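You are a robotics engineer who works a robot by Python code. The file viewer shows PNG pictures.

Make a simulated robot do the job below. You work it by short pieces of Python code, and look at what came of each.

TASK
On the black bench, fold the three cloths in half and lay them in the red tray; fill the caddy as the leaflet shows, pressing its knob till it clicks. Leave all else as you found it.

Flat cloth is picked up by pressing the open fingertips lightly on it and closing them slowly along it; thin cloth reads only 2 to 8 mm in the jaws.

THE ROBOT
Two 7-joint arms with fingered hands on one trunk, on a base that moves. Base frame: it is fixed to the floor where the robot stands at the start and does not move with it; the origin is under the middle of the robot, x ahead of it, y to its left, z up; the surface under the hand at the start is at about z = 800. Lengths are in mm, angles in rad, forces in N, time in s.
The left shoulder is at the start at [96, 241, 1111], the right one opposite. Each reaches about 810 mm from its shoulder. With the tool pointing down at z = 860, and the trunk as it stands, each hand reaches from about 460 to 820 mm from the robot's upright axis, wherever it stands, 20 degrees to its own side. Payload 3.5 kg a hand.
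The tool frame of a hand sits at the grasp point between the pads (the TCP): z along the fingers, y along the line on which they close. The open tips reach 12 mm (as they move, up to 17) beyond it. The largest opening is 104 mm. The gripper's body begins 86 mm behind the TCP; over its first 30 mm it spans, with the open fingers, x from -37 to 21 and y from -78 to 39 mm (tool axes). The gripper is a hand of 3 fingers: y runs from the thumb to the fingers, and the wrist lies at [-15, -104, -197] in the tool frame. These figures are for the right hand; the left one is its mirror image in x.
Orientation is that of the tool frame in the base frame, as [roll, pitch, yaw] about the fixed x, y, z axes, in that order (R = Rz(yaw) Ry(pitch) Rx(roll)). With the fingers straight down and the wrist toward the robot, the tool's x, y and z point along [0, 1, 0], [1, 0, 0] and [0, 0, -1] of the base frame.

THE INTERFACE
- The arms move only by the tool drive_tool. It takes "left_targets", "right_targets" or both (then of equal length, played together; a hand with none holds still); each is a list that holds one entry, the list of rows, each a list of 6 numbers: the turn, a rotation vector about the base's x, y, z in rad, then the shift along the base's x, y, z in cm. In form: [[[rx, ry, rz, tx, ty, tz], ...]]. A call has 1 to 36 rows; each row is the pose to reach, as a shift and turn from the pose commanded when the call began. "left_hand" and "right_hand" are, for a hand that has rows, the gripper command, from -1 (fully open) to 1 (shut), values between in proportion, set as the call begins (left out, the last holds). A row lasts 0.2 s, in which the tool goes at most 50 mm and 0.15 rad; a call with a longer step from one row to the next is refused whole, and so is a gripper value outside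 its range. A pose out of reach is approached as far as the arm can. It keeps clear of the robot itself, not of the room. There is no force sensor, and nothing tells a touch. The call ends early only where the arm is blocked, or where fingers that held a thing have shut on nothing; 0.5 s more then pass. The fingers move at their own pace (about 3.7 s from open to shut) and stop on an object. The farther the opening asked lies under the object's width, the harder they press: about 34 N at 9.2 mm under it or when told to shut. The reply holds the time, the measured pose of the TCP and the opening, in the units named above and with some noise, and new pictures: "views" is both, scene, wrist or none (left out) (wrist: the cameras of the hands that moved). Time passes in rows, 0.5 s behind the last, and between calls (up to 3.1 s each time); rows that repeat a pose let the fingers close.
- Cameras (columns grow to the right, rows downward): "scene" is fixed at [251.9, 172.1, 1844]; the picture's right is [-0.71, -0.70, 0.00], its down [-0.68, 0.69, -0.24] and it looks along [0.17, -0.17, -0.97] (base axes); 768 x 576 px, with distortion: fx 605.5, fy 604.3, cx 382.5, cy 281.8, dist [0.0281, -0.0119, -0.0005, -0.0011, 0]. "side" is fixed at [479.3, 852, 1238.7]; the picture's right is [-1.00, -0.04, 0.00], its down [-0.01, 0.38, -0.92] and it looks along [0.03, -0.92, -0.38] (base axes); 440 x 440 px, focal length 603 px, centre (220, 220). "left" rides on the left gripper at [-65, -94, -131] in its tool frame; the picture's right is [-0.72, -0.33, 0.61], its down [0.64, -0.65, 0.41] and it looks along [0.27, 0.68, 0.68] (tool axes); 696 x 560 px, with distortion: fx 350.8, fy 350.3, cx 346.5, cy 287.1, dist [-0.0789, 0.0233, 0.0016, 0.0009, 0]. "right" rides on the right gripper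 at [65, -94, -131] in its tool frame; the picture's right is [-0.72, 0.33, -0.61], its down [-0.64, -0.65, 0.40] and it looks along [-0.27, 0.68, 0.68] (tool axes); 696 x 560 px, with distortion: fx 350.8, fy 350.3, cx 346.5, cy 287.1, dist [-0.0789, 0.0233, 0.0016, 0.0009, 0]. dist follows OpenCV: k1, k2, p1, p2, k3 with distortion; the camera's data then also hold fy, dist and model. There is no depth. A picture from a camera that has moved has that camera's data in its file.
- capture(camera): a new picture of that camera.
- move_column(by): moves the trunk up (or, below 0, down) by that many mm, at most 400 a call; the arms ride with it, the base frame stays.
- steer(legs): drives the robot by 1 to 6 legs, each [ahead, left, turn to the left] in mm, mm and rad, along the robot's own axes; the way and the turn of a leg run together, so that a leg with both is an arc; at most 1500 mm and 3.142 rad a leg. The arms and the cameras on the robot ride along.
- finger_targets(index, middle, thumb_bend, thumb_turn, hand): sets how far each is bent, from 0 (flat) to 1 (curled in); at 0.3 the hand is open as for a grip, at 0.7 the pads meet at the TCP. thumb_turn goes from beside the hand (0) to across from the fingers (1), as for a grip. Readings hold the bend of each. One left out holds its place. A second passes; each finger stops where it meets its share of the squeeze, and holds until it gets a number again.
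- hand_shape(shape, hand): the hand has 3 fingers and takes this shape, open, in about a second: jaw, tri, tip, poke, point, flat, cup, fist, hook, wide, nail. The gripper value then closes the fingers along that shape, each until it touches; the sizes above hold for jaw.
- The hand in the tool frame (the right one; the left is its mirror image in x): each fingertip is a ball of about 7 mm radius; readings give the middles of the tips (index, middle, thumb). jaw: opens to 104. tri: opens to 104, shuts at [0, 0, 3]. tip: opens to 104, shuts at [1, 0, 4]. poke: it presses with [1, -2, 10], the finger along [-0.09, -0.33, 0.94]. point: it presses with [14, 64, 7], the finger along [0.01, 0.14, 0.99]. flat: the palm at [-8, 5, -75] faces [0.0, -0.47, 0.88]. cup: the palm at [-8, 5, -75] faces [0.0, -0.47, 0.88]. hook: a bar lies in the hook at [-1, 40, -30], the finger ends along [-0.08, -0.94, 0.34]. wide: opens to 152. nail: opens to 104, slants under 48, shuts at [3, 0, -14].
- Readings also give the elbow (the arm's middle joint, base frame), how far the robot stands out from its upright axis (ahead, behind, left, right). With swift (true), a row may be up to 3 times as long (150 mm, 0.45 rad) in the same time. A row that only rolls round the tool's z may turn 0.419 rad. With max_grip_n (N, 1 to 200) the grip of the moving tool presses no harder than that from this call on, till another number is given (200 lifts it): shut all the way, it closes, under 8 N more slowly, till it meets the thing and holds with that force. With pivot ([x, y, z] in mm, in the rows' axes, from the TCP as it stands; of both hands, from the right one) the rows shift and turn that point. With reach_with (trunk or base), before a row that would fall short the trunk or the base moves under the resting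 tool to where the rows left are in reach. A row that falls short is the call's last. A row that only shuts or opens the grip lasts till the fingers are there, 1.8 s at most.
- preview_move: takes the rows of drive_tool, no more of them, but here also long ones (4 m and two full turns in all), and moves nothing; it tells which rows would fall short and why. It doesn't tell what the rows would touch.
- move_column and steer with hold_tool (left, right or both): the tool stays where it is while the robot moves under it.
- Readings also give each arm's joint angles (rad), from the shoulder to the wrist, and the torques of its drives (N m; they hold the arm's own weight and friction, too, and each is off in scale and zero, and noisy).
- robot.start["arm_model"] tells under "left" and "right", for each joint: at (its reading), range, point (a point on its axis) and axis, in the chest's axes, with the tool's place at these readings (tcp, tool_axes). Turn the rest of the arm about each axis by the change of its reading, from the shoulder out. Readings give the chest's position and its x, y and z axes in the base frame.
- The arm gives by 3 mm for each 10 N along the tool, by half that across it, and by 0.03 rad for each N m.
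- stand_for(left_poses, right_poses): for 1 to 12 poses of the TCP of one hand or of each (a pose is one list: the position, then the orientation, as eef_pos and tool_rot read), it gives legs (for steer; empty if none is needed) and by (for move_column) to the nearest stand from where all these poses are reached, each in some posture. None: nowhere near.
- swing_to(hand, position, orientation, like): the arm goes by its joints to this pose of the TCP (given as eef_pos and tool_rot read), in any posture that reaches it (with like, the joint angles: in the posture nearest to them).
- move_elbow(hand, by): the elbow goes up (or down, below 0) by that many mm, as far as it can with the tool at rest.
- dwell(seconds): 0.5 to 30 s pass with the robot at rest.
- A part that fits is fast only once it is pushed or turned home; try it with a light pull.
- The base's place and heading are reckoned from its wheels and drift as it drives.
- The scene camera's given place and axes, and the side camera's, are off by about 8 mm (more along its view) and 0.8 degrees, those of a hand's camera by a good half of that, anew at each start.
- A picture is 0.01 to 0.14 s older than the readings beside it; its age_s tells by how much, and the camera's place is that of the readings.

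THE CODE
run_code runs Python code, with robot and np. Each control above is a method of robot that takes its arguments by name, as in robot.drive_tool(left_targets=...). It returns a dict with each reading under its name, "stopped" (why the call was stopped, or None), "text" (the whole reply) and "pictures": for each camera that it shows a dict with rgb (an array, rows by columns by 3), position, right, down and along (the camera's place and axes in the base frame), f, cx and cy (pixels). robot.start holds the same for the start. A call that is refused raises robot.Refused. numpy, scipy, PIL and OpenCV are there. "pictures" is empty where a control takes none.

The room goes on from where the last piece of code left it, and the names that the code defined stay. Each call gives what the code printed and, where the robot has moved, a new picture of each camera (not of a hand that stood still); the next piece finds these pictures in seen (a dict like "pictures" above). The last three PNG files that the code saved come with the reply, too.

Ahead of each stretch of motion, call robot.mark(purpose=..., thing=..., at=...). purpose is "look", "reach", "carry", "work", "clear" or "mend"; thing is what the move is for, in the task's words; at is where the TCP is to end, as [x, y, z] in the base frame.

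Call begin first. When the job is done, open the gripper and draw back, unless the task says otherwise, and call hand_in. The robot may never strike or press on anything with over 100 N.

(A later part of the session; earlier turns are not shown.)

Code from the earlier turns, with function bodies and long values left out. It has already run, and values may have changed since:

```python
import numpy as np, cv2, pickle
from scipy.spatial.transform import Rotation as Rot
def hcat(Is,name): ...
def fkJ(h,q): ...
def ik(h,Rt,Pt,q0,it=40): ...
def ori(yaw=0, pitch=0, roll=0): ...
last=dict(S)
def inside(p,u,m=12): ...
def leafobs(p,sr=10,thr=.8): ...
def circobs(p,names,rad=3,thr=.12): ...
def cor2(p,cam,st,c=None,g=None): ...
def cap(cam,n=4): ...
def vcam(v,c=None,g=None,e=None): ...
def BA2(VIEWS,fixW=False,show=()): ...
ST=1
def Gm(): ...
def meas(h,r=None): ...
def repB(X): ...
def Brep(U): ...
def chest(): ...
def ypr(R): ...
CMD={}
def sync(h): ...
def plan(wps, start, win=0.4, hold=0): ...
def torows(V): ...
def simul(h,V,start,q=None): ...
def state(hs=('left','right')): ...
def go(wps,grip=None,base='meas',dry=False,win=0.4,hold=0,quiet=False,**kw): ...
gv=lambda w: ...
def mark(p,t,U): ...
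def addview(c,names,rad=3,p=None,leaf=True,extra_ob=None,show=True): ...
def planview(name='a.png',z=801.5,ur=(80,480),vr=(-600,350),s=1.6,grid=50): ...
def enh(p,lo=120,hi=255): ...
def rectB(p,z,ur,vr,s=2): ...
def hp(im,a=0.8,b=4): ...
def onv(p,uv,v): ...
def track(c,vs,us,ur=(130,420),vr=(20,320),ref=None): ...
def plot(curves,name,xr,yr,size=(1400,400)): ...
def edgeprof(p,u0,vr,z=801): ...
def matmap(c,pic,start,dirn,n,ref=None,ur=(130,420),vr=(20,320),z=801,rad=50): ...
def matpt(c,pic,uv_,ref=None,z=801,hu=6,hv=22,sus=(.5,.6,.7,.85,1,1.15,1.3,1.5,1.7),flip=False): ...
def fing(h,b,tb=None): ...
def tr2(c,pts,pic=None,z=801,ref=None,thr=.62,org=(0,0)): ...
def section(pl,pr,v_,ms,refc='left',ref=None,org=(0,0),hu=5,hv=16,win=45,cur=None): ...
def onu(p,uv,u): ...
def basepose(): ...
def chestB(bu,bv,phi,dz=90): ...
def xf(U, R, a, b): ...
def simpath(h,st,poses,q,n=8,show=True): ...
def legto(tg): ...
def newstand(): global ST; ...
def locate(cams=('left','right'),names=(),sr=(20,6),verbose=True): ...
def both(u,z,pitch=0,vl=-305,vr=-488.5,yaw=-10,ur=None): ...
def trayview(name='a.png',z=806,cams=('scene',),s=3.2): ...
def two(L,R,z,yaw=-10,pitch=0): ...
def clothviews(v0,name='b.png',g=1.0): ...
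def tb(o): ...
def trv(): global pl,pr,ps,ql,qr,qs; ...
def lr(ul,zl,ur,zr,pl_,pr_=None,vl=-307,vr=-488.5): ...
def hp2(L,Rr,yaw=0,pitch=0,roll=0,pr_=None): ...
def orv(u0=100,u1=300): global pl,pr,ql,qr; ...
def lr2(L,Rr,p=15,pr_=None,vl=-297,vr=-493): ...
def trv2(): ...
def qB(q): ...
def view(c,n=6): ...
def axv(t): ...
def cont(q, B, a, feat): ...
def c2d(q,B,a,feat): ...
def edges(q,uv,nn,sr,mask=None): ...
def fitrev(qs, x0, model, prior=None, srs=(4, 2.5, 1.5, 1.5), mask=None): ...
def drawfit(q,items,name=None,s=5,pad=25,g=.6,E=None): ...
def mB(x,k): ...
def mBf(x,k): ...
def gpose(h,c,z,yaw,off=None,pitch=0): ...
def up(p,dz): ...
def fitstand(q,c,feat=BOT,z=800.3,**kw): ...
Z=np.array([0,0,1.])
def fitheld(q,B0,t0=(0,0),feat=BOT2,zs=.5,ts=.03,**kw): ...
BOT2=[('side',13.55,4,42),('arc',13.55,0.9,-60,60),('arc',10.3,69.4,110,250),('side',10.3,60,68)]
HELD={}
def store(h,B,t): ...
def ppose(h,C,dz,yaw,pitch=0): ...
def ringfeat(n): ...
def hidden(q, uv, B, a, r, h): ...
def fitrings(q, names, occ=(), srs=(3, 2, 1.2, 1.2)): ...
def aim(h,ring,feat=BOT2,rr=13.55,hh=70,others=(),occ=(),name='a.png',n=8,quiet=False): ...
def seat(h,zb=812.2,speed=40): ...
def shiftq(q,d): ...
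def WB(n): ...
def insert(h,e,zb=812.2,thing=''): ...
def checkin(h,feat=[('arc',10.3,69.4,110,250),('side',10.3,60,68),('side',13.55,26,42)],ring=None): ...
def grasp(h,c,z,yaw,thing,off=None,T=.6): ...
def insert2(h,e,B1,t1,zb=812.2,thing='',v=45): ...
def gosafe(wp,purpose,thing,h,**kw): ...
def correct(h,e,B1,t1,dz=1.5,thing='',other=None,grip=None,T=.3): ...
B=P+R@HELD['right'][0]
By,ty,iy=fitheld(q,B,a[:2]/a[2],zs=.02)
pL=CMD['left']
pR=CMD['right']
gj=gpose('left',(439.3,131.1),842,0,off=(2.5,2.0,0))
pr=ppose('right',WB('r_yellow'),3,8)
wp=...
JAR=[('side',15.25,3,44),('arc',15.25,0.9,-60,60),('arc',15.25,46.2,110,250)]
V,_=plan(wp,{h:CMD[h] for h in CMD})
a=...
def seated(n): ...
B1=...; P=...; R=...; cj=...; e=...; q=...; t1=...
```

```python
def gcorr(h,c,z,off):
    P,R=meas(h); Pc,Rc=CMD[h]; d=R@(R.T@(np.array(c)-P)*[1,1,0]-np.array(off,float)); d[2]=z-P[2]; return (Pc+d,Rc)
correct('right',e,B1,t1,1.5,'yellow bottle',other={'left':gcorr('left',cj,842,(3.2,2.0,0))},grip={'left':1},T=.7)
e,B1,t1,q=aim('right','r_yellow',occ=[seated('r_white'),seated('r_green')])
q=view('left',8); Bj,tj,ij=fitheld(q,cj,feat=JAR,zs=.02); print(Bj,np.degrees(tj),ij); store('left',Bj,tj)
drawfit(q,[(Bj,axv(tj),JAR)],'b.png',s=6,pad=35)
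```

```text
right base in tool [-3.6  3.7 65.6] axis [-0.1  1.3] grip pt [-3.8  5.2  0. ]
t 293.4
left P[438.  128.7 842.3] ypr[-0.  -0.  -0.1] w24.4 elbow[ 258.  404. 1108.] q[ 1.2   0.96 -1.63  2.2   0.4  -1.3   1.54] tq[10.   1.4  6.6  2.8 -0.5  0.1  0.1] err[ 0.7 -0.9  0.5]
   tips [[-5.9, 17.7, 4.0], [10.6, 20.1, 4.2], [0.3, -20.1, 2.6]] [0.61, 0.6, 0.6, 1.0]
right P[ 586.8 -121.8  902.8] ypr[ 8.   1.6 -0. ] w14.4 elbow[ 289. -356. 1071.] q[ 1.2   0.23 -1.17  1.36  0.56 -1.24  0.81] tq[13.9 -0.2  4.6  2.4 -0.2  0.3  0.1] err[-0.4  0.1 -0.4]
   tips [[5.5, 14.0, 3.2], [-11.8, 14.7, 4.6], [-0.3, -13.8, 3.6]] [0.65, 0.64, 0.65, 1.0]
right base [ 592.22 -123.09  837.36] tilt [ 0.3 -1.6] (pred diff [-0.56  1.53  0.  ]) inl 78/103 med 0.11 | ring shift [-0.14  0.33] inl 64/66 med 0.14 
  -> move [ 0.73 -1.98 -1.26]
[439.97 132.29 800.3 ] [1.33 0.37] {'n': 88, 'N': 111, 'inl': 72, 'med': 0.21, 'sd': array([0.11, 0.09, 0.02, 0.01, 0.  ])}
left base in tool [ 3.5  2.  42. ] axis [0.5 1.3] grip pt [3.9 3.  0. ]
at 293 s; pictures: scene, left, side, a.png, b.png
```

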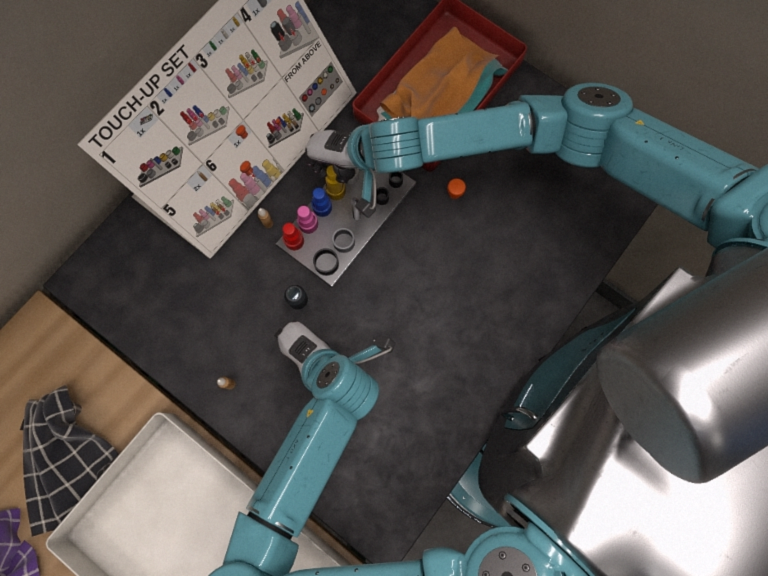

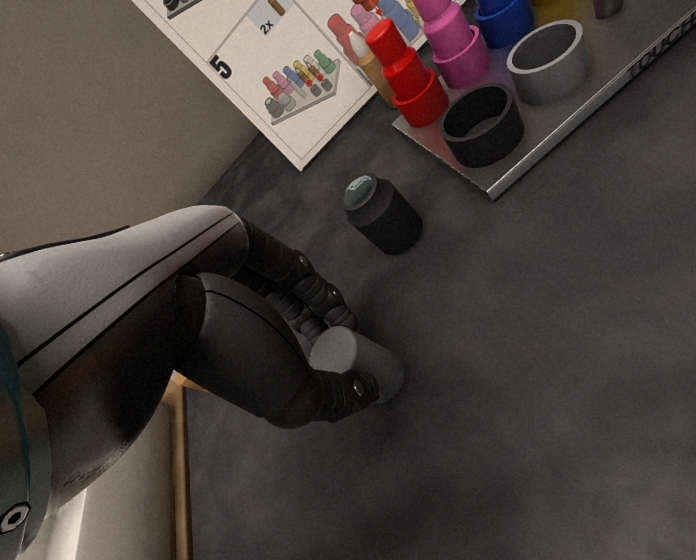

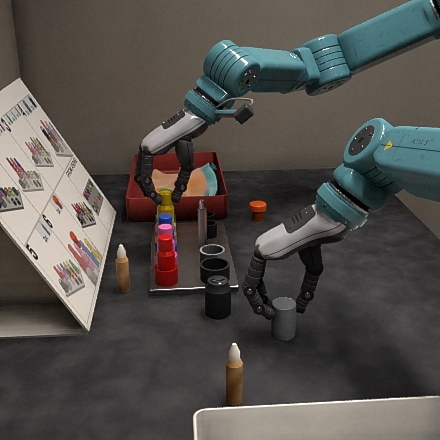

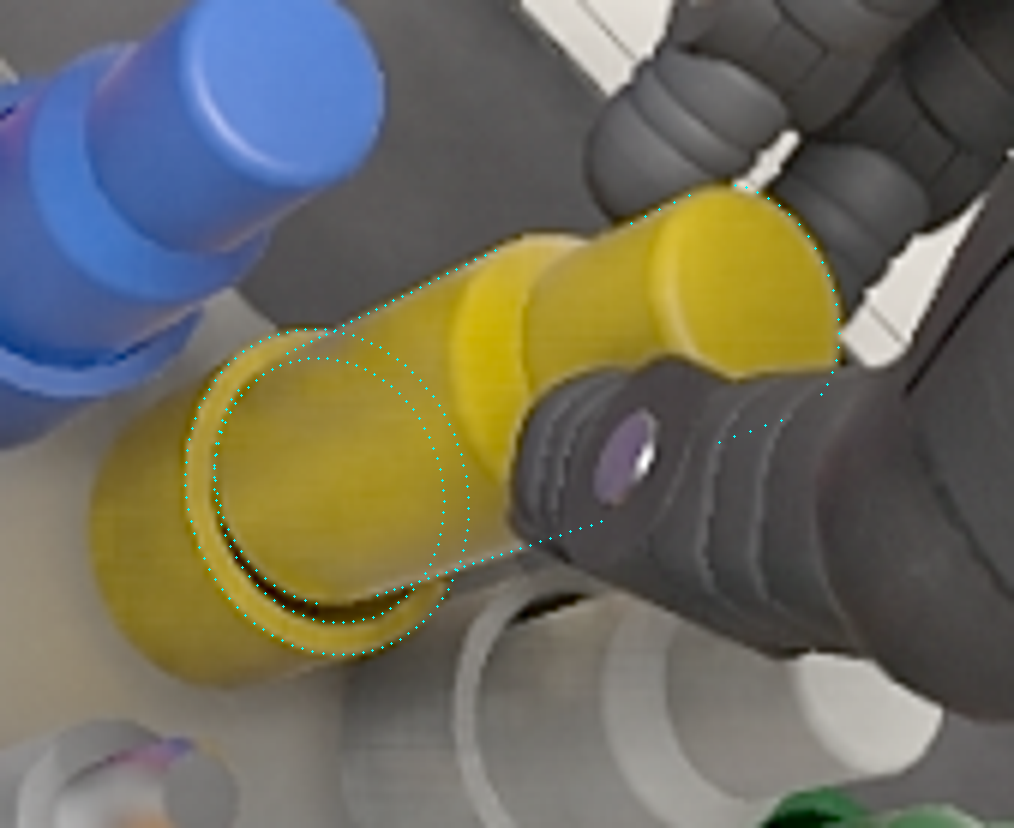

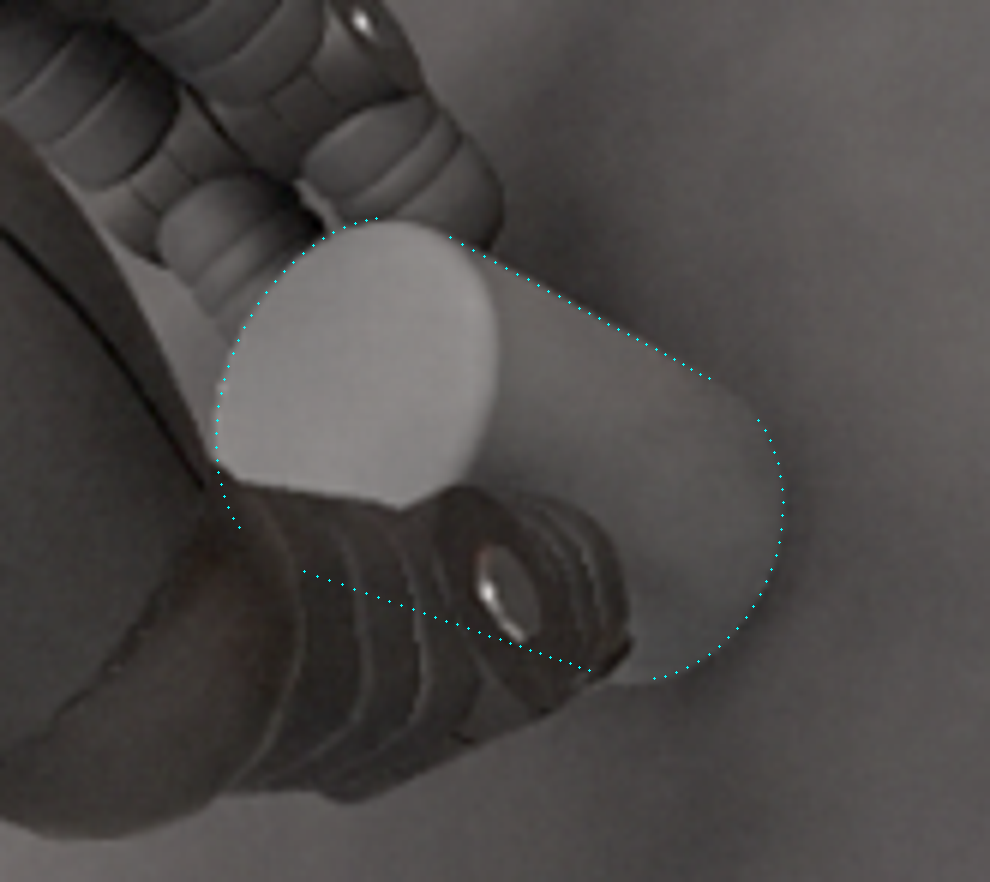

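```python
correct('right',e,B1,t1*.6,1.4,'yellow bottle')
e,B1,t1,q=aim('right','r_yellow',occ=[seated('r_white'),seated('r_green')])
if np.hypot(*e[:2])<.9 and np.degrees(np.hypot(*t1))<1.8:
    insert2('right',e,B1,t1*.7,thing='yellow bottle'); checkin('right',ring='r_yellow')
```

```text
right base in tool [-2.1  3.3 65.6] axis [-1.   1.6] grip pt [-3.2  5.2  0. ]
t 294.2
right P[ 587.3 -122.8  902.7] ypr[7.9 1.3 0.7] w14.4 elbow[ 291. -355. 1075.] q[ 1.22  0.23 -1.19  1.35  0.57 -1.23  0.82] tq[15.  -1.1  4.8  2.5 -0.2  0.2  0.1] err[-0.5 -0.1 -0.6]
   tips [[5.5, 14.0, 3.2], [-11.8, 14.7, 4.6], [-0.3, -13.8, 3.6]] [0.65, 0.64, 0.65, 1.0]
right base [ 592.23 -125.08  837.27] tilt [ 0.5 -1. ] (pred diff [-0.28 -0.11  0.  ]) inl 81/103 med 0.13 | ring shift [-0.3   0.09] inl 58/58 med 0.09 
  -> move [ 0.57 -0.23 -1.17]
right base in tool [-2.1  3.  65.6] axis [-1.4  1.5] grip pt [-3.7  4.8  0. ]
t 295.9
right P[ 588.  -122.1  877.9] ypr[8.  1.7 1.3] w15.1 elbow[ 287. -350. 1065.] q[ 1.18  0.21 -1.21  1.31  0.52 -1.18  0.83] tq[14.7 -0.5  4.5  2.9 -0.3  0.2  0.2] err[-0.   0.1 -0.3]
   tips [[7.5, 14.2, 1.9], [-11.8, 14.7, 4.6], [-0.3, -13.8, 3.6]] [0.65, 0.64, 0.65, 1.0]
pred [ 593.5 -125.   812.5] fit [ 593.9 -125.1  812.5] [ 0. -0.] {'n': 42, 'N': 50, 'inl': 33, 'med': 0.2, 'sd': array([1.49, 0.63, 0.02, 0.03, 0.01])}
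at 296 s; pictures: scene, right, side, a.png
```

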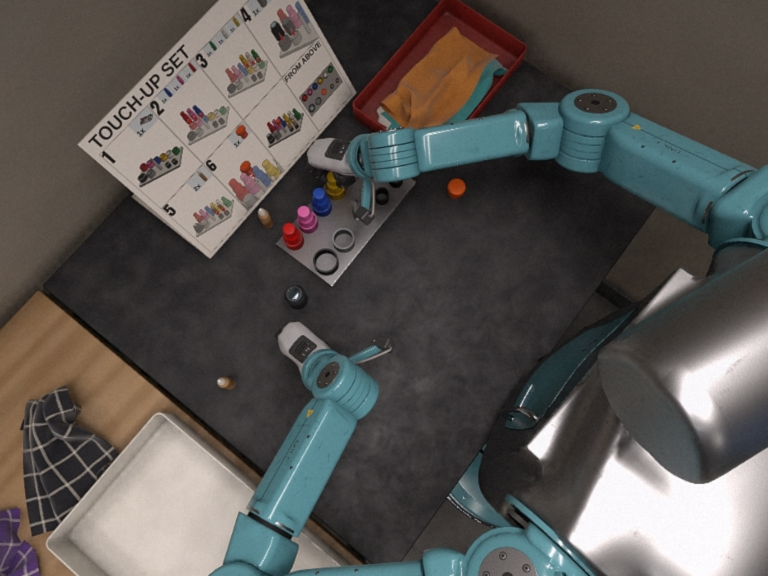

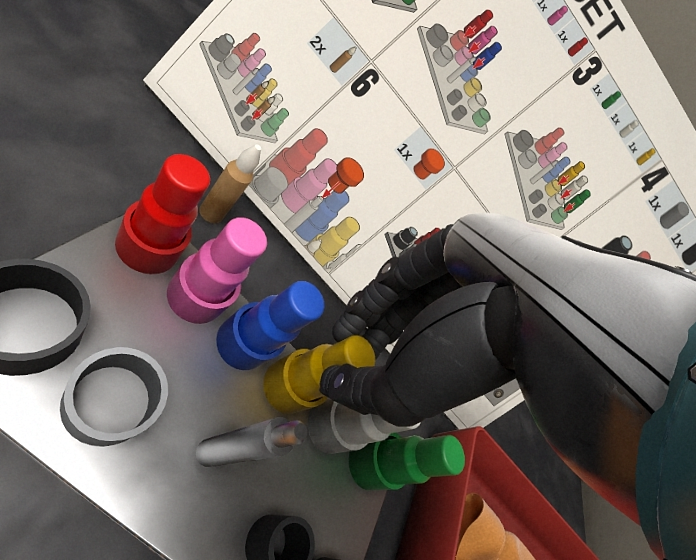

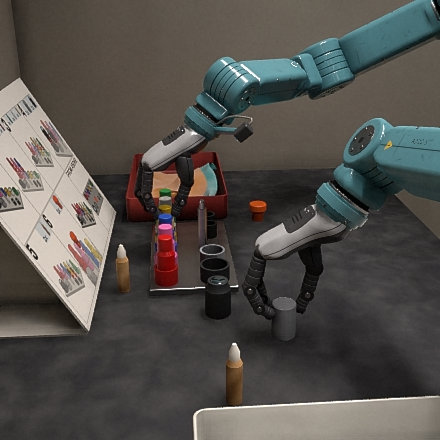

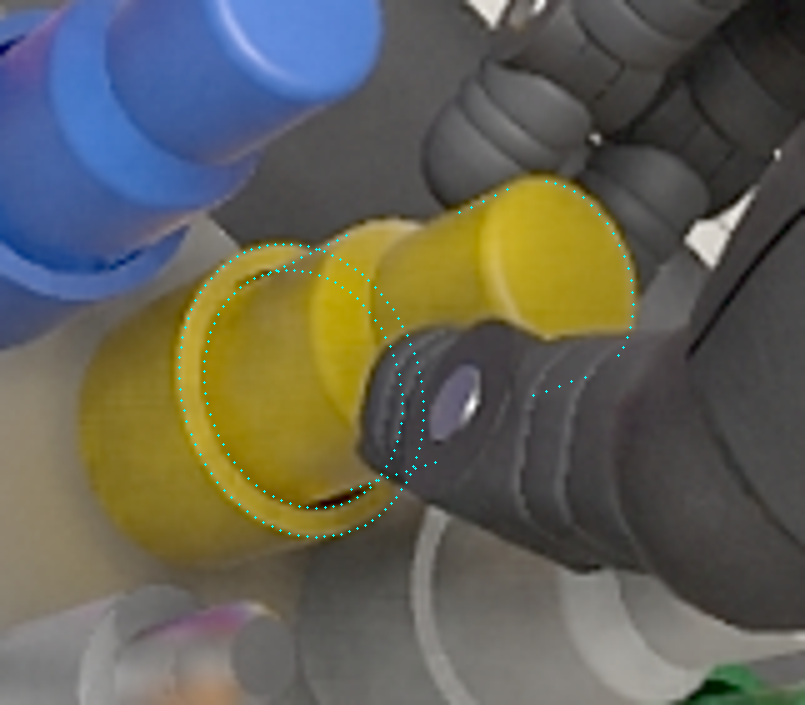

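```python
print(ST, trv() if 'trv' in globals() else None)
q0=np.array(last['right_joint angles'])
st=(ST,) if False else None
def simseq(h,poses,q=None,n=10):
    Rc,tc=chest(); q=np.array(last[h+'_joint angles']) if q is None else q
    R,P=fkJ(h,q)[:2]; cur=(Rc@P+tc,Rc@R)
    for P1,R1_ in poses:
        rv=Rot.from_matrix(R1_@cur[1].T).as_rotvec(); ev=0; em=0
        for k in range(1,n+1):
            P=cur[0]+(np.array(P1)-cur[0])*k/n; R=Rot.from_rotvec(rv*k/n).as_matrix()@cur[1]
            q,e=ik(h,Rc.T@R,Rc.T@(P-tc),q); pts=fkJ(h,q)[2]@Rc.T+tc; ev=min(ev,pts[3][1]); em=max(em,e)
        cur=(np.array(P1,float),R1_); print('  ',np.round(P1),'elbow',np.round(pts[3]),'wrist',np.round(pts[5]),'min v %.0f err %.1f'%(ev,em),'q',np.round(q,2))
    return q
for yaw in (0,-15,15):
    print('yaw',yaw)
    simseq('right',[([588,-122,930],ori(8)),([422,-261,880],ori(yaw)),([422,-261,828],ori(yaw)),([480,-370,900],ori(yaw)),([530,-111,930],ori(8))])
```

```text
7 None
yaw 0
   [ 588 -122  930] elbow [ 297. -354. 1088.] wrist [ 487. -151. 1127.] min v -354 err 0.0 q [ 1.26  0.22 -1.15  1.36  0.63 -1.29  0.79]
   [ 422 -261  880] elbow [ 169. -513. 1059.] wrist [ 318. -276. 1077.] min v -513 err 0.0 q [ 0.91  0.85 -1.14  2.18  0.48 -1.39  1.12]
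   [ 422 -261  828] elbow [ 159. -506. 1040.] wrist [ 318. -276. 1025.] min v -512 err 0.0 q [ 0.83  0.83 -1.19  2.08  0.36 -1.27  1.14]
   [ 480 -370  900] elbow [ 148. -547. 1103.] wrist [ 376. -385. 1097.] min v -547 err 0.0 q [ 1.01  1.03 -1.07  1.93  0.77 -1.11  0.82]
   [ 530 -111  930] elbow [ 286. -376. 1077.] wrist [ 429. -140. 1127.] min v -536 err 0.0 q [ 1.22  0.3  -1.2   1.64  0.59 -1.42  0.96]
yaw -15
   [ 588 -122  930] elbow [ 297. -354. 1088.] wrist [ 487. -151. 1127.] min v -354 err 0.0 q [ 1.26  0.22 -1.15  1.36  0.63 -1.29  0.79]
   [ 422 -261  880] elbow [ 184. -492. 1045.] wrist [ 317. -249. 1077.] min v -492 err 0.0 q [ 0.91  0.76 -1.14  2.17  0.39 -1.62  1.35]
   [ 422 -261  828] elbow [ 172. -488. 1028.] wrist [ 317. -249. 1025.] min v -492 err 0.0 q [ 0.83  0.74 -1.2   2.07  0.28 -1.49  1.37]
   [ 480 -370  900] elbow [ 160. -536. 1090.] wrist [ 375. -358. 1097.] min v -536 err 0.0 q [ 0.99  0.96 -1.05  1.95  0.62 -1.32  1.1 ]
   [ 530 -111  930] elbow [ 286. -375. 1076.] wrist [ 429. -140. 1127.] min v -525 err 0.0 q [ 1.22  0.3  -1.2   1.64  0.59 -1.43  0.95]
yaw 15
   [ 588 -122  930] elbow [ 297. -354. 1088.] wrist [ 487. -151. 1127.] min v -354 err 0.0 q [ 1.26  0.22 -1.15  1.36  0.63 -1.29  0.79]
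   [ 422 -261  880] elbow [ 158. -527. 1072.] wrist [ 325. -303. 1077.] min v -527 err 0.0 q [ 0.93  0.93 -1.13  2.15  0.63 -1.18  0.84]
   [ 422 -261  828] elbow [ 150. -520. 1052.] wrist [ 325. -303. 1025.] min v -527 err 0.0 q [ 0.84  0.89 -1.18  2.05  0.51 -1.06  0.85]
   [ 480 -370  900] elbow [ 142. -553. 1113.] wrist [ 383. -412. 1097.] min v -553 err 0.0 q [ 1.04  1.07 -1.09  1.86  0.98 -0.95  0.46]
   [ 530 -111  930] elbow [ 286. -376. 1078.] wrist [ 429. -140. 1127.] min v -543 err 0.0 q [ 1.22  0.3  -1.21  1.64  0.59 -1.42  0.96]
at 296 s; pictures: a.png, b.png, c.png
```

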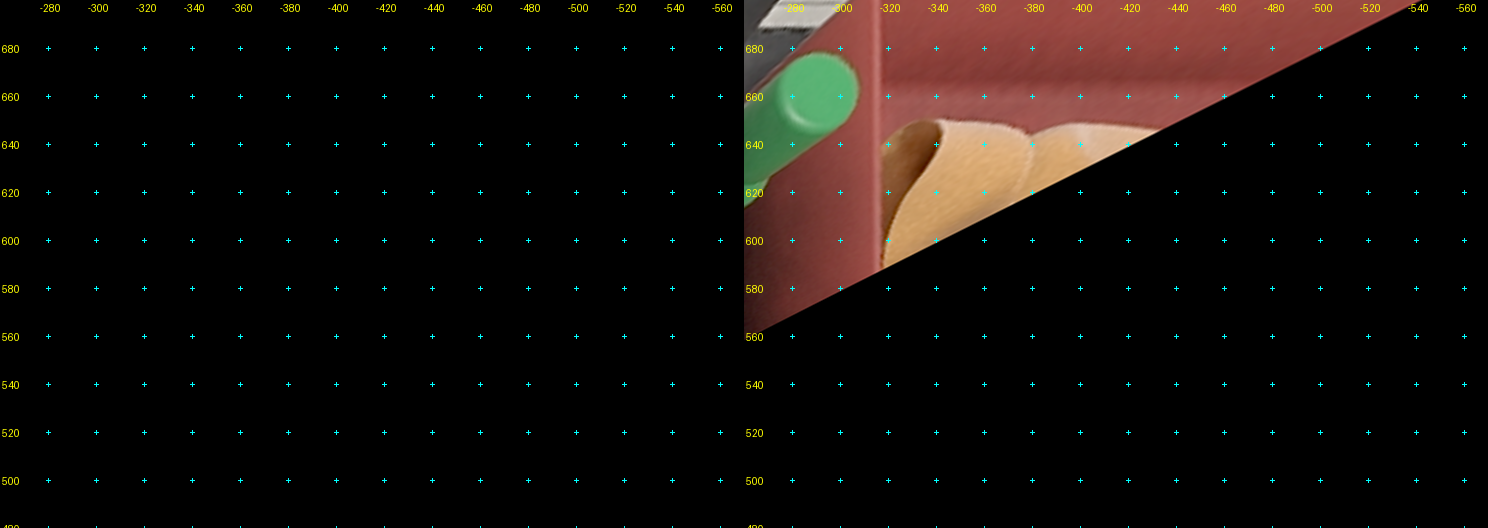

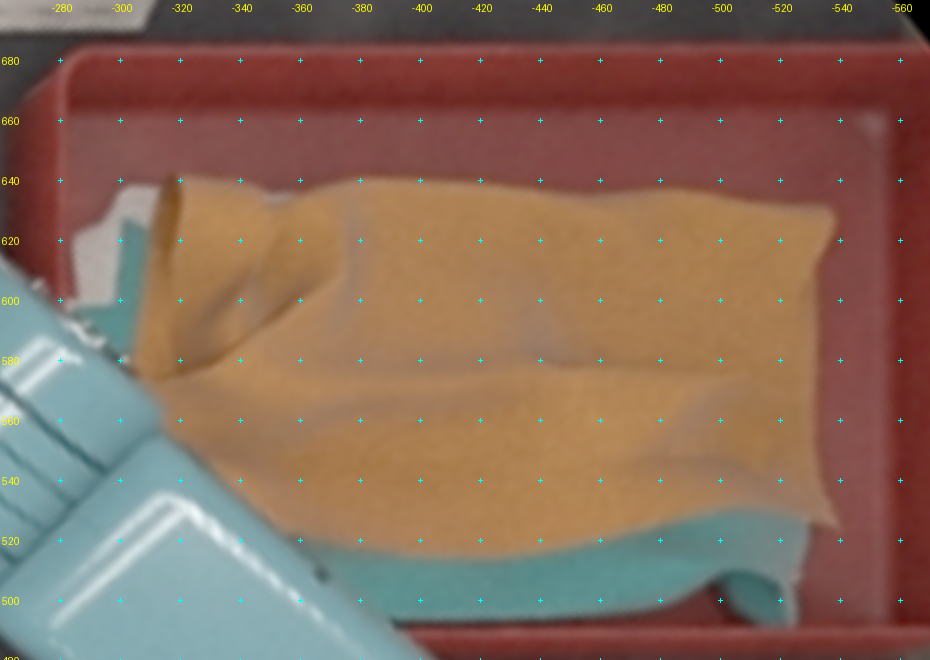

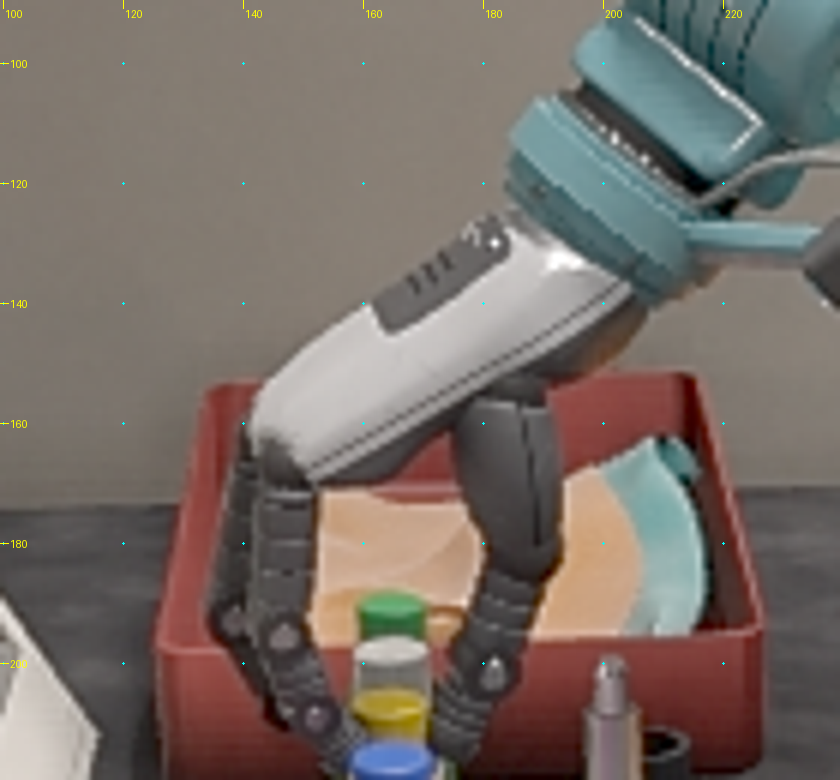

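```python
pL=CMD['left']; pR=CMD['right']
pr=ppose('left',WB('r_grey')+[-.6,-.2,0],3,-8); print(pr[0])
park=(np.array([590,-385,1000.]),ori(0))
simseq('right',[up(pR,45),park])
wp=[({'right':pR,'left':up(pL,15)},110,.5),
   ({'right':up(pR,42),'left':up(pL,45)},130),
   ({'right':(pR[0]+[0,-50,70],pR[1]),'left':(pL[0]+[10,-30,55],pL[1])},170),
   ({'right':park,'left':(pr[0]+[-3,8,16],pr[1])},200),
   ({'left':up(pr,9)},60),
   ({'left':pr},40)]
V,_=plan(wp,{h:CMD[h] for h in CMD}); 
for a,b in zip(V['left'],V['right']): print(np.round(pL[0]+a[3:]),np.round(pR[0]+b[3:]))
```

```text
[515.91 -62.14 881.02]
   [ 588. -122.  923.] elbow [ 295. -354. 1084.] wrist [ 480. -147. 1118.] min v -354 err 0.0 q [ 1.25  0.22 -1.18  1.38  0.58 -1.28  0.81]
   [ 590. -385. 1000.] elbow [ 232. -497. 1129.] wrist [ 486. -400. 1197.] min v -497 err 0.0 q [ 1.31  0.75 -0.96  1.44  0.95 -1.27  0.47]
[437. 130. 843.] [ 588. -122.  878.]
[437. 130. 847.] [ 588. -122.  878.]
[437. 130. 854.] [ 588. -122.  879.]
[437. 130. 864.] [ 588. -122.  890.]
[438. 127. 879.] [ 588. -126.  910.]
[441. 118. 890.] [ 588. -142.  930.]
[448.  99. 895.] [ 588. -171.  945.]
[458.  75. 897.] [ 588. -206.  956.]
[469.  49. 897.] [ 589. -243.  965.]
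[481.  22. 897.] [ 589. -280.  974.]
[492.  -5. 897.] [ 589. -317.  983.]
[503. -32. 897.] [ 590. -354.  992.]
[512. -52. 894.] [ 590. -378.  998.]
[515. -61. 888.] [ 590. -385. 1000.]
[516. -62. 883.] [ 590. -385. 1000.]
[516. -62. 881.] [ 590. -385. 1000.]
at 296 s; pictures: none, as the robot has not moved
```

```python
if gosafe(wp,'carry','grey jar','left',grip={'right':-1}):
    e,B1,t1,q=aim('left','r_grey',feat=JAR,rr=15.25,hh=47,others=['r_p1','r_p2'])
```

```text
left ik err 0.0 min elbow v 238
right ik err 0.0 min elbow v -497
t 299.6
left P[516.  -63.1 881.7] ypr[-8.   1.2 -0.6] w23.7 elbow[ 350.  236. 1107.] q[ 1.37  0.33 -1.58  1.68  0.58 -1.36  1.41] tq[14.6 -1.3  7.9  2.  -0.6  0.3  0.2] err[ 0.1 -0.9  0.7]
   tips [[-5.9, 17.7, 4.0], [10.6, 20.1, 4.2], [0.5, -20.3, 2.6]] [0.62, 0.6, 0.61, 1.0]
right P[ 589.9 -386.1 1000. ] ypr[0.  0.1 0.2] w98.1 elbow[ 232. -498. 1128.] q[ 1.31  0.75 -0.96  1.44  0.95 -1.27  0.47] tq[13.4  1.7  4.9  1.6 -0.1  0.3  0.2] err[-0.1 -1.1  0. ]
   tips [[5.3, 59.0, 2.1], [-10.9, 59.3, 3.3], [-0.6, -59.9, 0.9]] [0.3, 0.3, 0.34, 0.97]
left base [519.54 -59.29 839.79] tilt [0.2 0.3] (pred diff [0.13 0.23 0.  ]) inl 71/111 med 0.19 | ring shift [-0.79 -0.35] inl 93/97 med 0.17 | others [-0.23 -0.38] inl 121/211 
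  -> move [-0.33  0.44 -3.69]
at 300 s; pictures: scene, right, left, side, a.png
```

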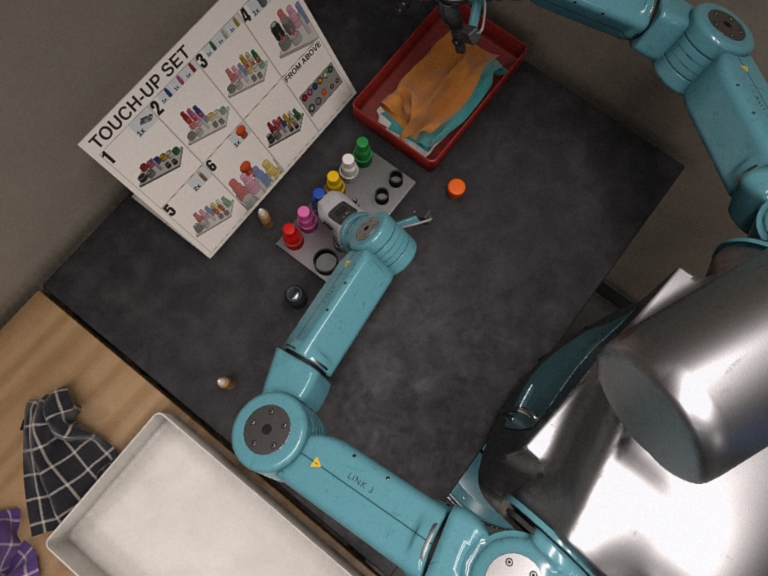

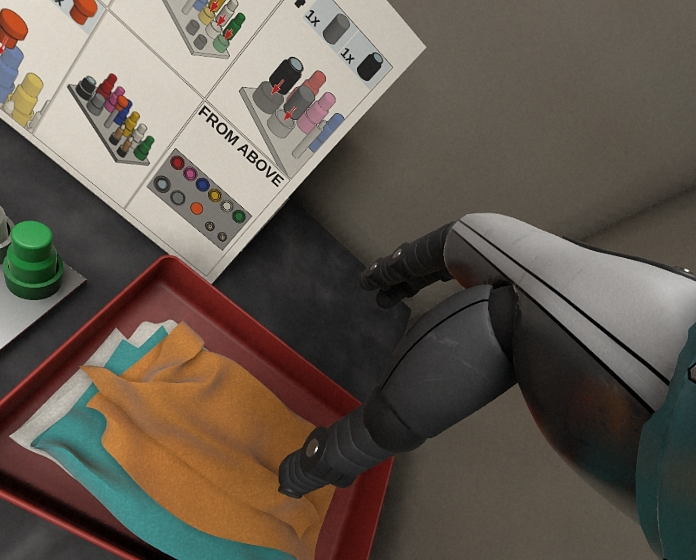

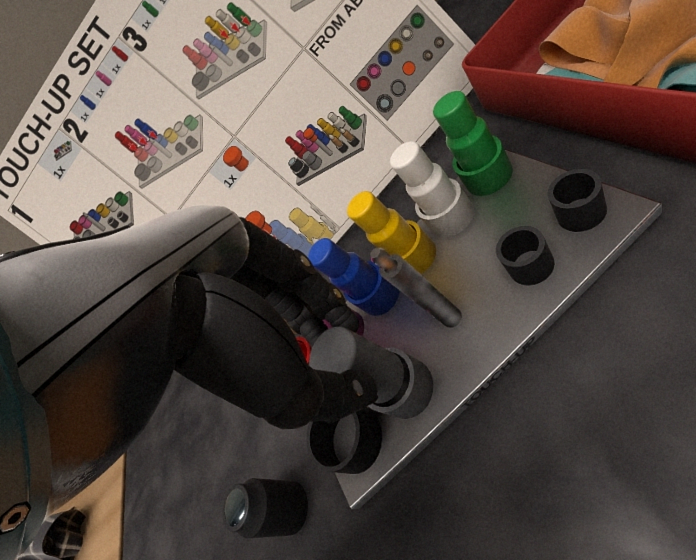

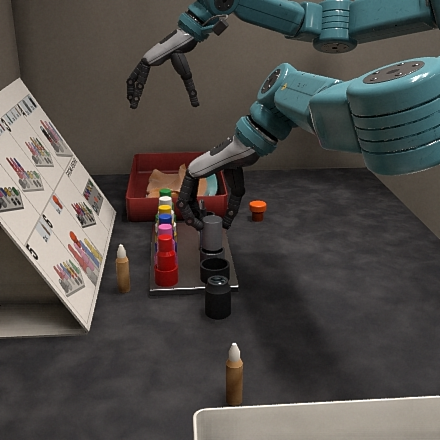

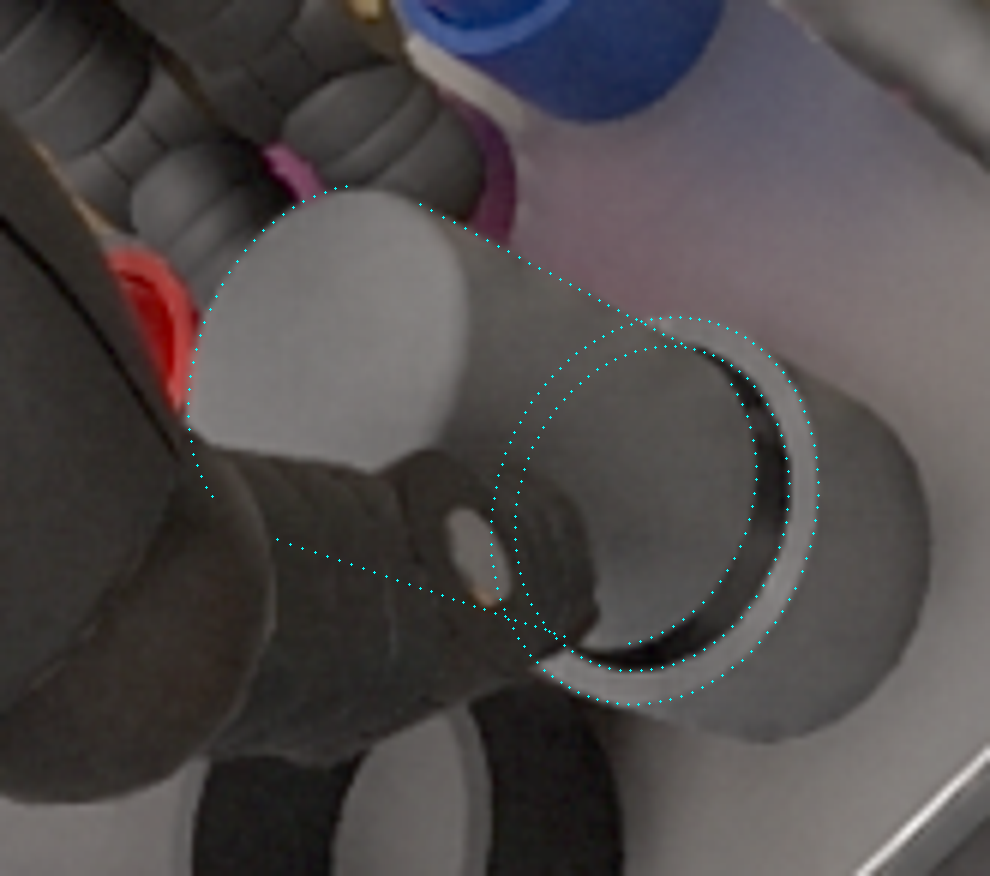

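```python
qa=q
insert2('left',e,B1,t1,thing='grey jar')
checkin('left',feat=[('arc',15.25,46.2,110,250),('side',15.25,26,44)],ring='r_grey')
qs=view('side',10)
BJ=[('side',18.15,3,38),('arc',18.15,0.9,-60,60)]
cb,info=fitstand(qa,(519.6,71),feat=BJ); print(cb,info)
F=BJ+[('arc',18.15,40,0,355),('arc',12,52,0,355)]
hcat([drawfit(qa,[(cb,Z,F)],None,s=7,pad=15),drawfit(qs,[(cb,Z,F)],None,s=12,pad=8)],'b.png')
```

```text
left base in tool [ 3.8  2.1 42. ] axis [0.9 1.3] grip pt [4.4 3.1 0. ]
t 301.0
left P[516.4 -62.9 854. ] ypr[-8.   1.2 -0.6] w23.7 elbow[ 346.  234. 1092.] q[ 1.32  0.32 -1.6   1.64  0.53 -1.31  1.42] tq[14.6 -1.3  7.4  2.1 -0.4  0.2  0.1] err[ 1.  -1.   0.6]
   tips [[-5.9, 17.7, 4.0], [10.6, 20.1, 4.2], [0.5, -20.3, 2.6]] [0.62, 0.6, 0.61, 1.0]
pred [520.  -59.1 812.1] fit [525.7 -58.  812.1] [-8.8 -1.4] {'n': 40, 'N': 55, 'inl': 28, 'med': 0.22, 'sd': array([1.43, 0.87, 0.02, 0.04, 0.02])}
[520.25  72.49 800.3 ] {'n': 77, 'N': 77, 'inl': 70, 'med': 0.19, 'sd': array([0.05, 0.07])}
at 301 s; pictures: scene, left, side, a.png, b.png
```

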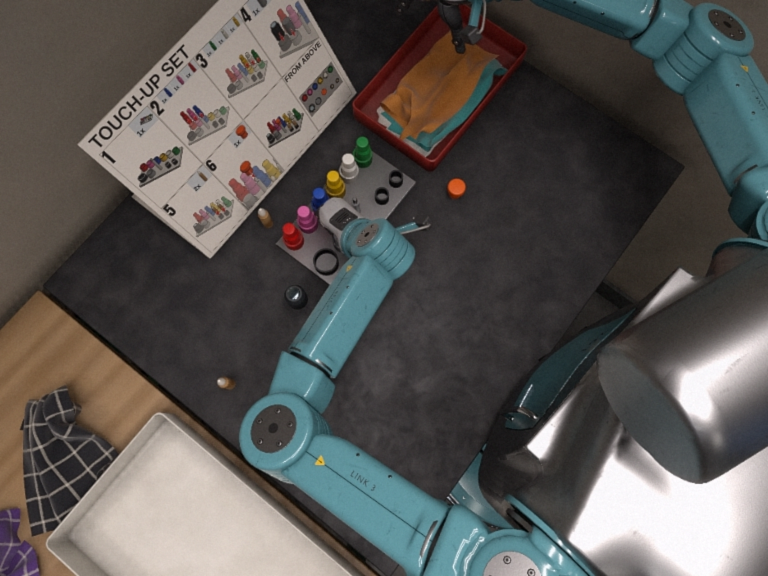

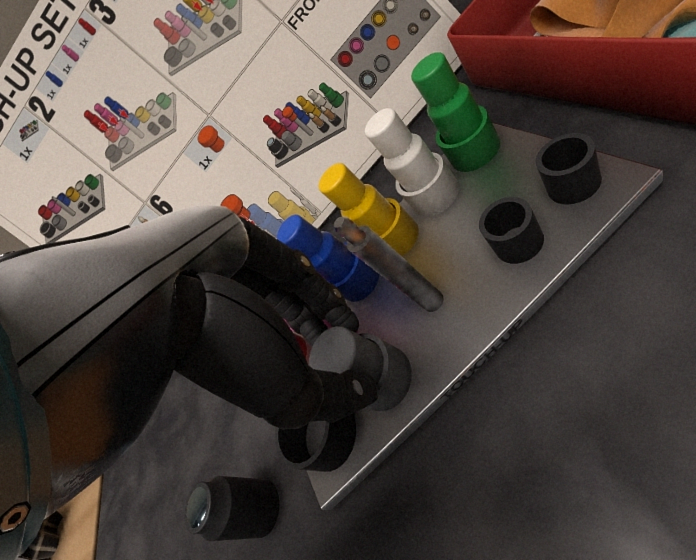

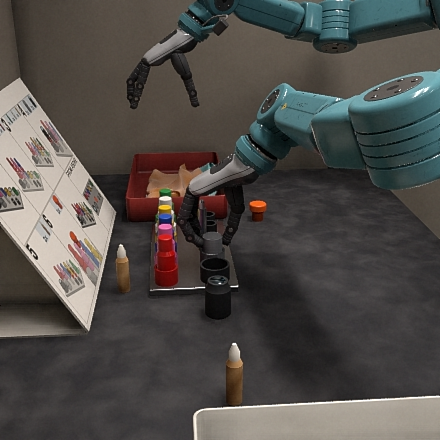

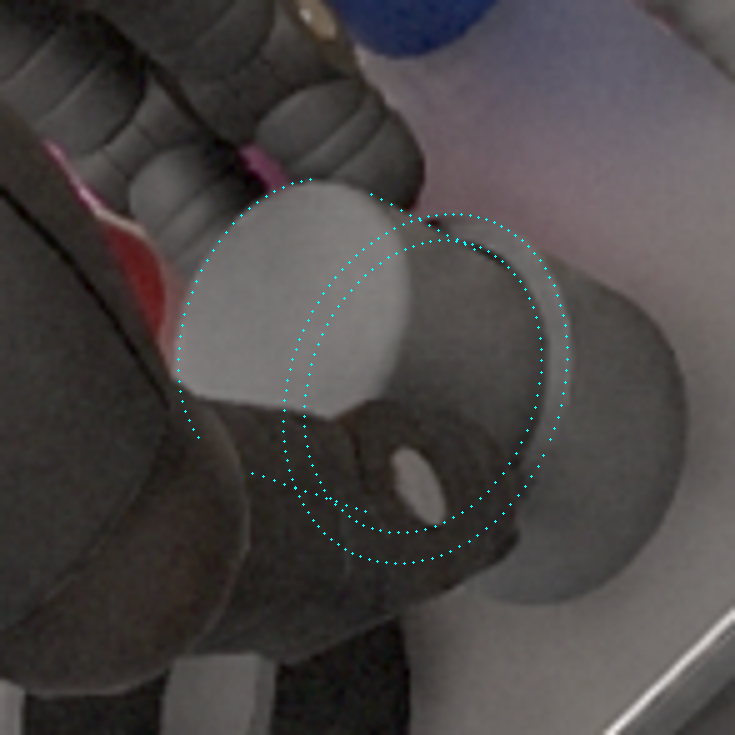

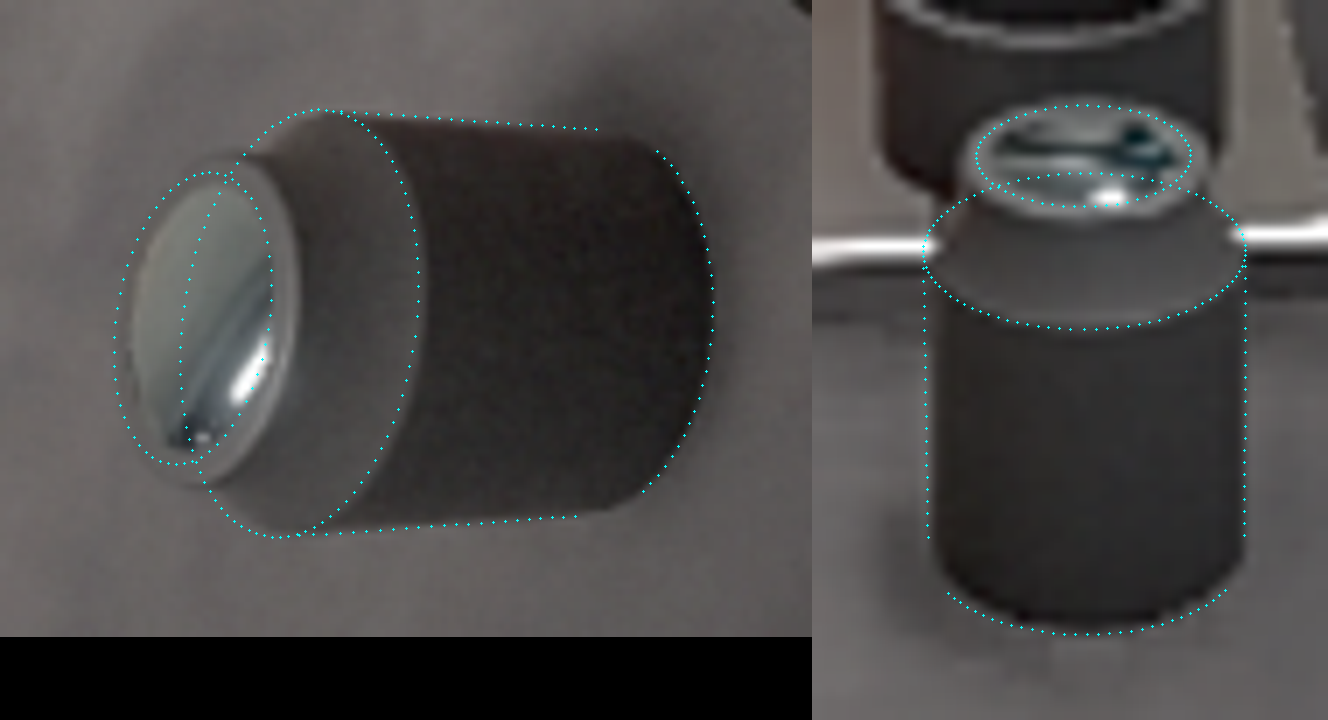

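```python
def mod(x,k):
    f=[('side',x[2],3,38),('arc',x[2],0.9,-60,60),('arc',x[3],x[4],110,250)]
    return (np.array([x[0],x[1],800.3]),Z,f)
x,info,E=fitrev([qa],[cb[0],cb[1],18.1,13.8,50.5],mod); print(x,info)
BJ=[('side',x[2],3,38),('arc',x[2],0.9,-60,60),('arc',x[3],x[4],110,250)]
drawfit(qa,[(np.array([x[0],x[1],800.3]),Z,BJ)],'b.png',s=7,pad=15)
for yaw in (20,30,40):
    print(yaw); simseq('left',[up(CMD['left'],40),([520,70,838],ori(yaw)),([519,-9,850],ori(yaw))])
```

```text
[520.02  72.27  17.91  13.75  48.91] {'n': 98, 'N': 105, 'inl': 89, 'med': 0.13, 'sd': array([0.06, 0.08, 0.04, 1.16, 0.89])}
20
   [515. -62. 893.] elbow [ 352.  239. 1111.] wrist [ 409.  -34. 1088.] min v 0 err 0.0 q [ 1.38  0.34 -1.56  1.71  0.6  -1.39  1.4 ]
   [520  70 838] elbow [ 321.  306. 1086.] wrist [ 417.   49. 1035.] min v 0 err 0.0 q [ 1.24  0.57 -1.55  1.77  0.51 -1.51  1.72]
   [519  -9 850] elbow [ 340.  237. 1081.] wrist [ 416.  -30. 1047.] min v 0 err 0.0 q [ 1.27  0.33 -1.54  1.62  0.52 -1.61  1.76]
30
   [515. -62. 893.] elbow [ 352.  239. 1111.] wrist [ 409.  -34. 1088.] min v 0 err 0.0 q [ 1.38  0.34 -1.56  1.71  0.6  -1.39  1.4 ]
   [520  70 838] elbow [ 325.  290. 1079.] wrist [ 422.   31. 1035.] min v 0 err 0.0 q [ 1.23  0.51 -1.52  1.71  0.52 -1.63  1.85]
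   [519  -9 850] elbow [ 341.  218. 1077.] wrist [ 421.  -48. 1047.] min v 0 err 0.0 q [ 1.26  0.27 -1.51  1.55  0.53 -1.71  1.87]
40
   [515. -62. 893.] elbow [ 352.  239. 1111.] wrist [ 409.  -34. 1088.] min v 0 err 0.0 q [ 1.38  0.34 -1.56  1.71  0.6  -1.39  1.4 ]
   [520  70 838] elbow [ 328.  272. 1073.] wrist [ 430.   15. 1035.] min v 0 err 0.0 q [ 1.21  0.45 -1.48  1.65  0.53 -1.74  1.96]
   [519  -9 850] elbow [ 341.  200. 1074.] wrist [ 429.  -64. 1047.] min v 0 err 0.0 q [ 1.24  0.21 -1.48  1.47  0.54 -1.8   1.98]
at 301 s; pictures: b.png
```

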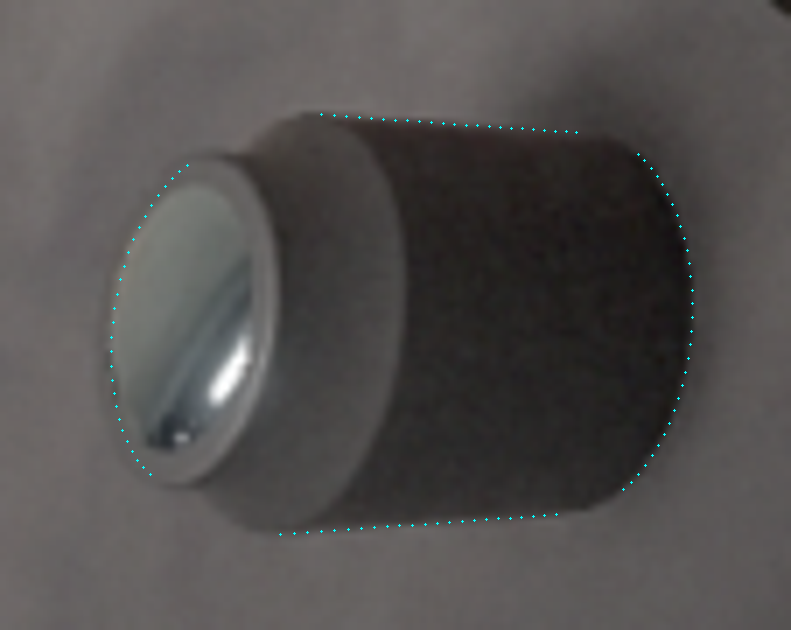

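```python
pL=CMD['left']
gb=gpose('left',(519.9,71.8),838.5,30,off=(2.8,1.5,0)); gb=(gb[0]+[-.6,1.0,0],gb[1])
wp=[({'left':pL},110,.4),
   ({'left':up(pL,42)},130),
   ({'left':(pL[0]+[0,30,46],ori(0))},150),
   ({'left':up(gb,42)},170),
   ({'left':up(gb,20)},110),
   ({'left':gb},50)]
if gosafe(wp,'reach','black jar','left',grip={'left':gv(50)}):
    q=view('left',10); cb,info=fitstand(q,(520,72),feat=[('side',17.95,3,38),('arc',17.95,0.9,-60,60),('arc',17.95,40,-60,40)]); print(cb,info); P,R=meas('left'); print('jar in tool',R.T@(cb-P))
    drawfit(q,[(cb,Z,[('side',17.95,3,38),('arc',17.95,0.9,-60,60),('arc',17.95,40,-60,40),('arc',13.75,50.3,0,355)])],'b.png',s=6,pad=35,g=.45)
```

```text
left ik err 0.0 min elbow v 235
t 305.3
left P[519.8  69.4 839.3] ypr[29.8 -0.2 -0.2] w49.6 elbow[ 327.  290. 1083.] q[ 1.25  0.51 -1.54  1.71  0.54 -1.62  1.85] tq[14.4 -1.   6.6  2.  -0.4  0.1  0.2] err[ 0.4 -0.2  0.8]
   tips [[-6.6, 32.5, 4.3], [11.4, 32.4, 3.9], [-0.3, -33.0, 2.5]] [0.51, 0.51, 0.51, 1.0]
[520.01  72.96 800.3 ] {'n': 71, 'N': 103, 'inl': 52, 'med': 0.33, 'sd': array([0.08, 0.07])}
jar in tool [ 2.88  2.09 39.  ]
at 305 s; pictures: scene, left, side, b.png
```

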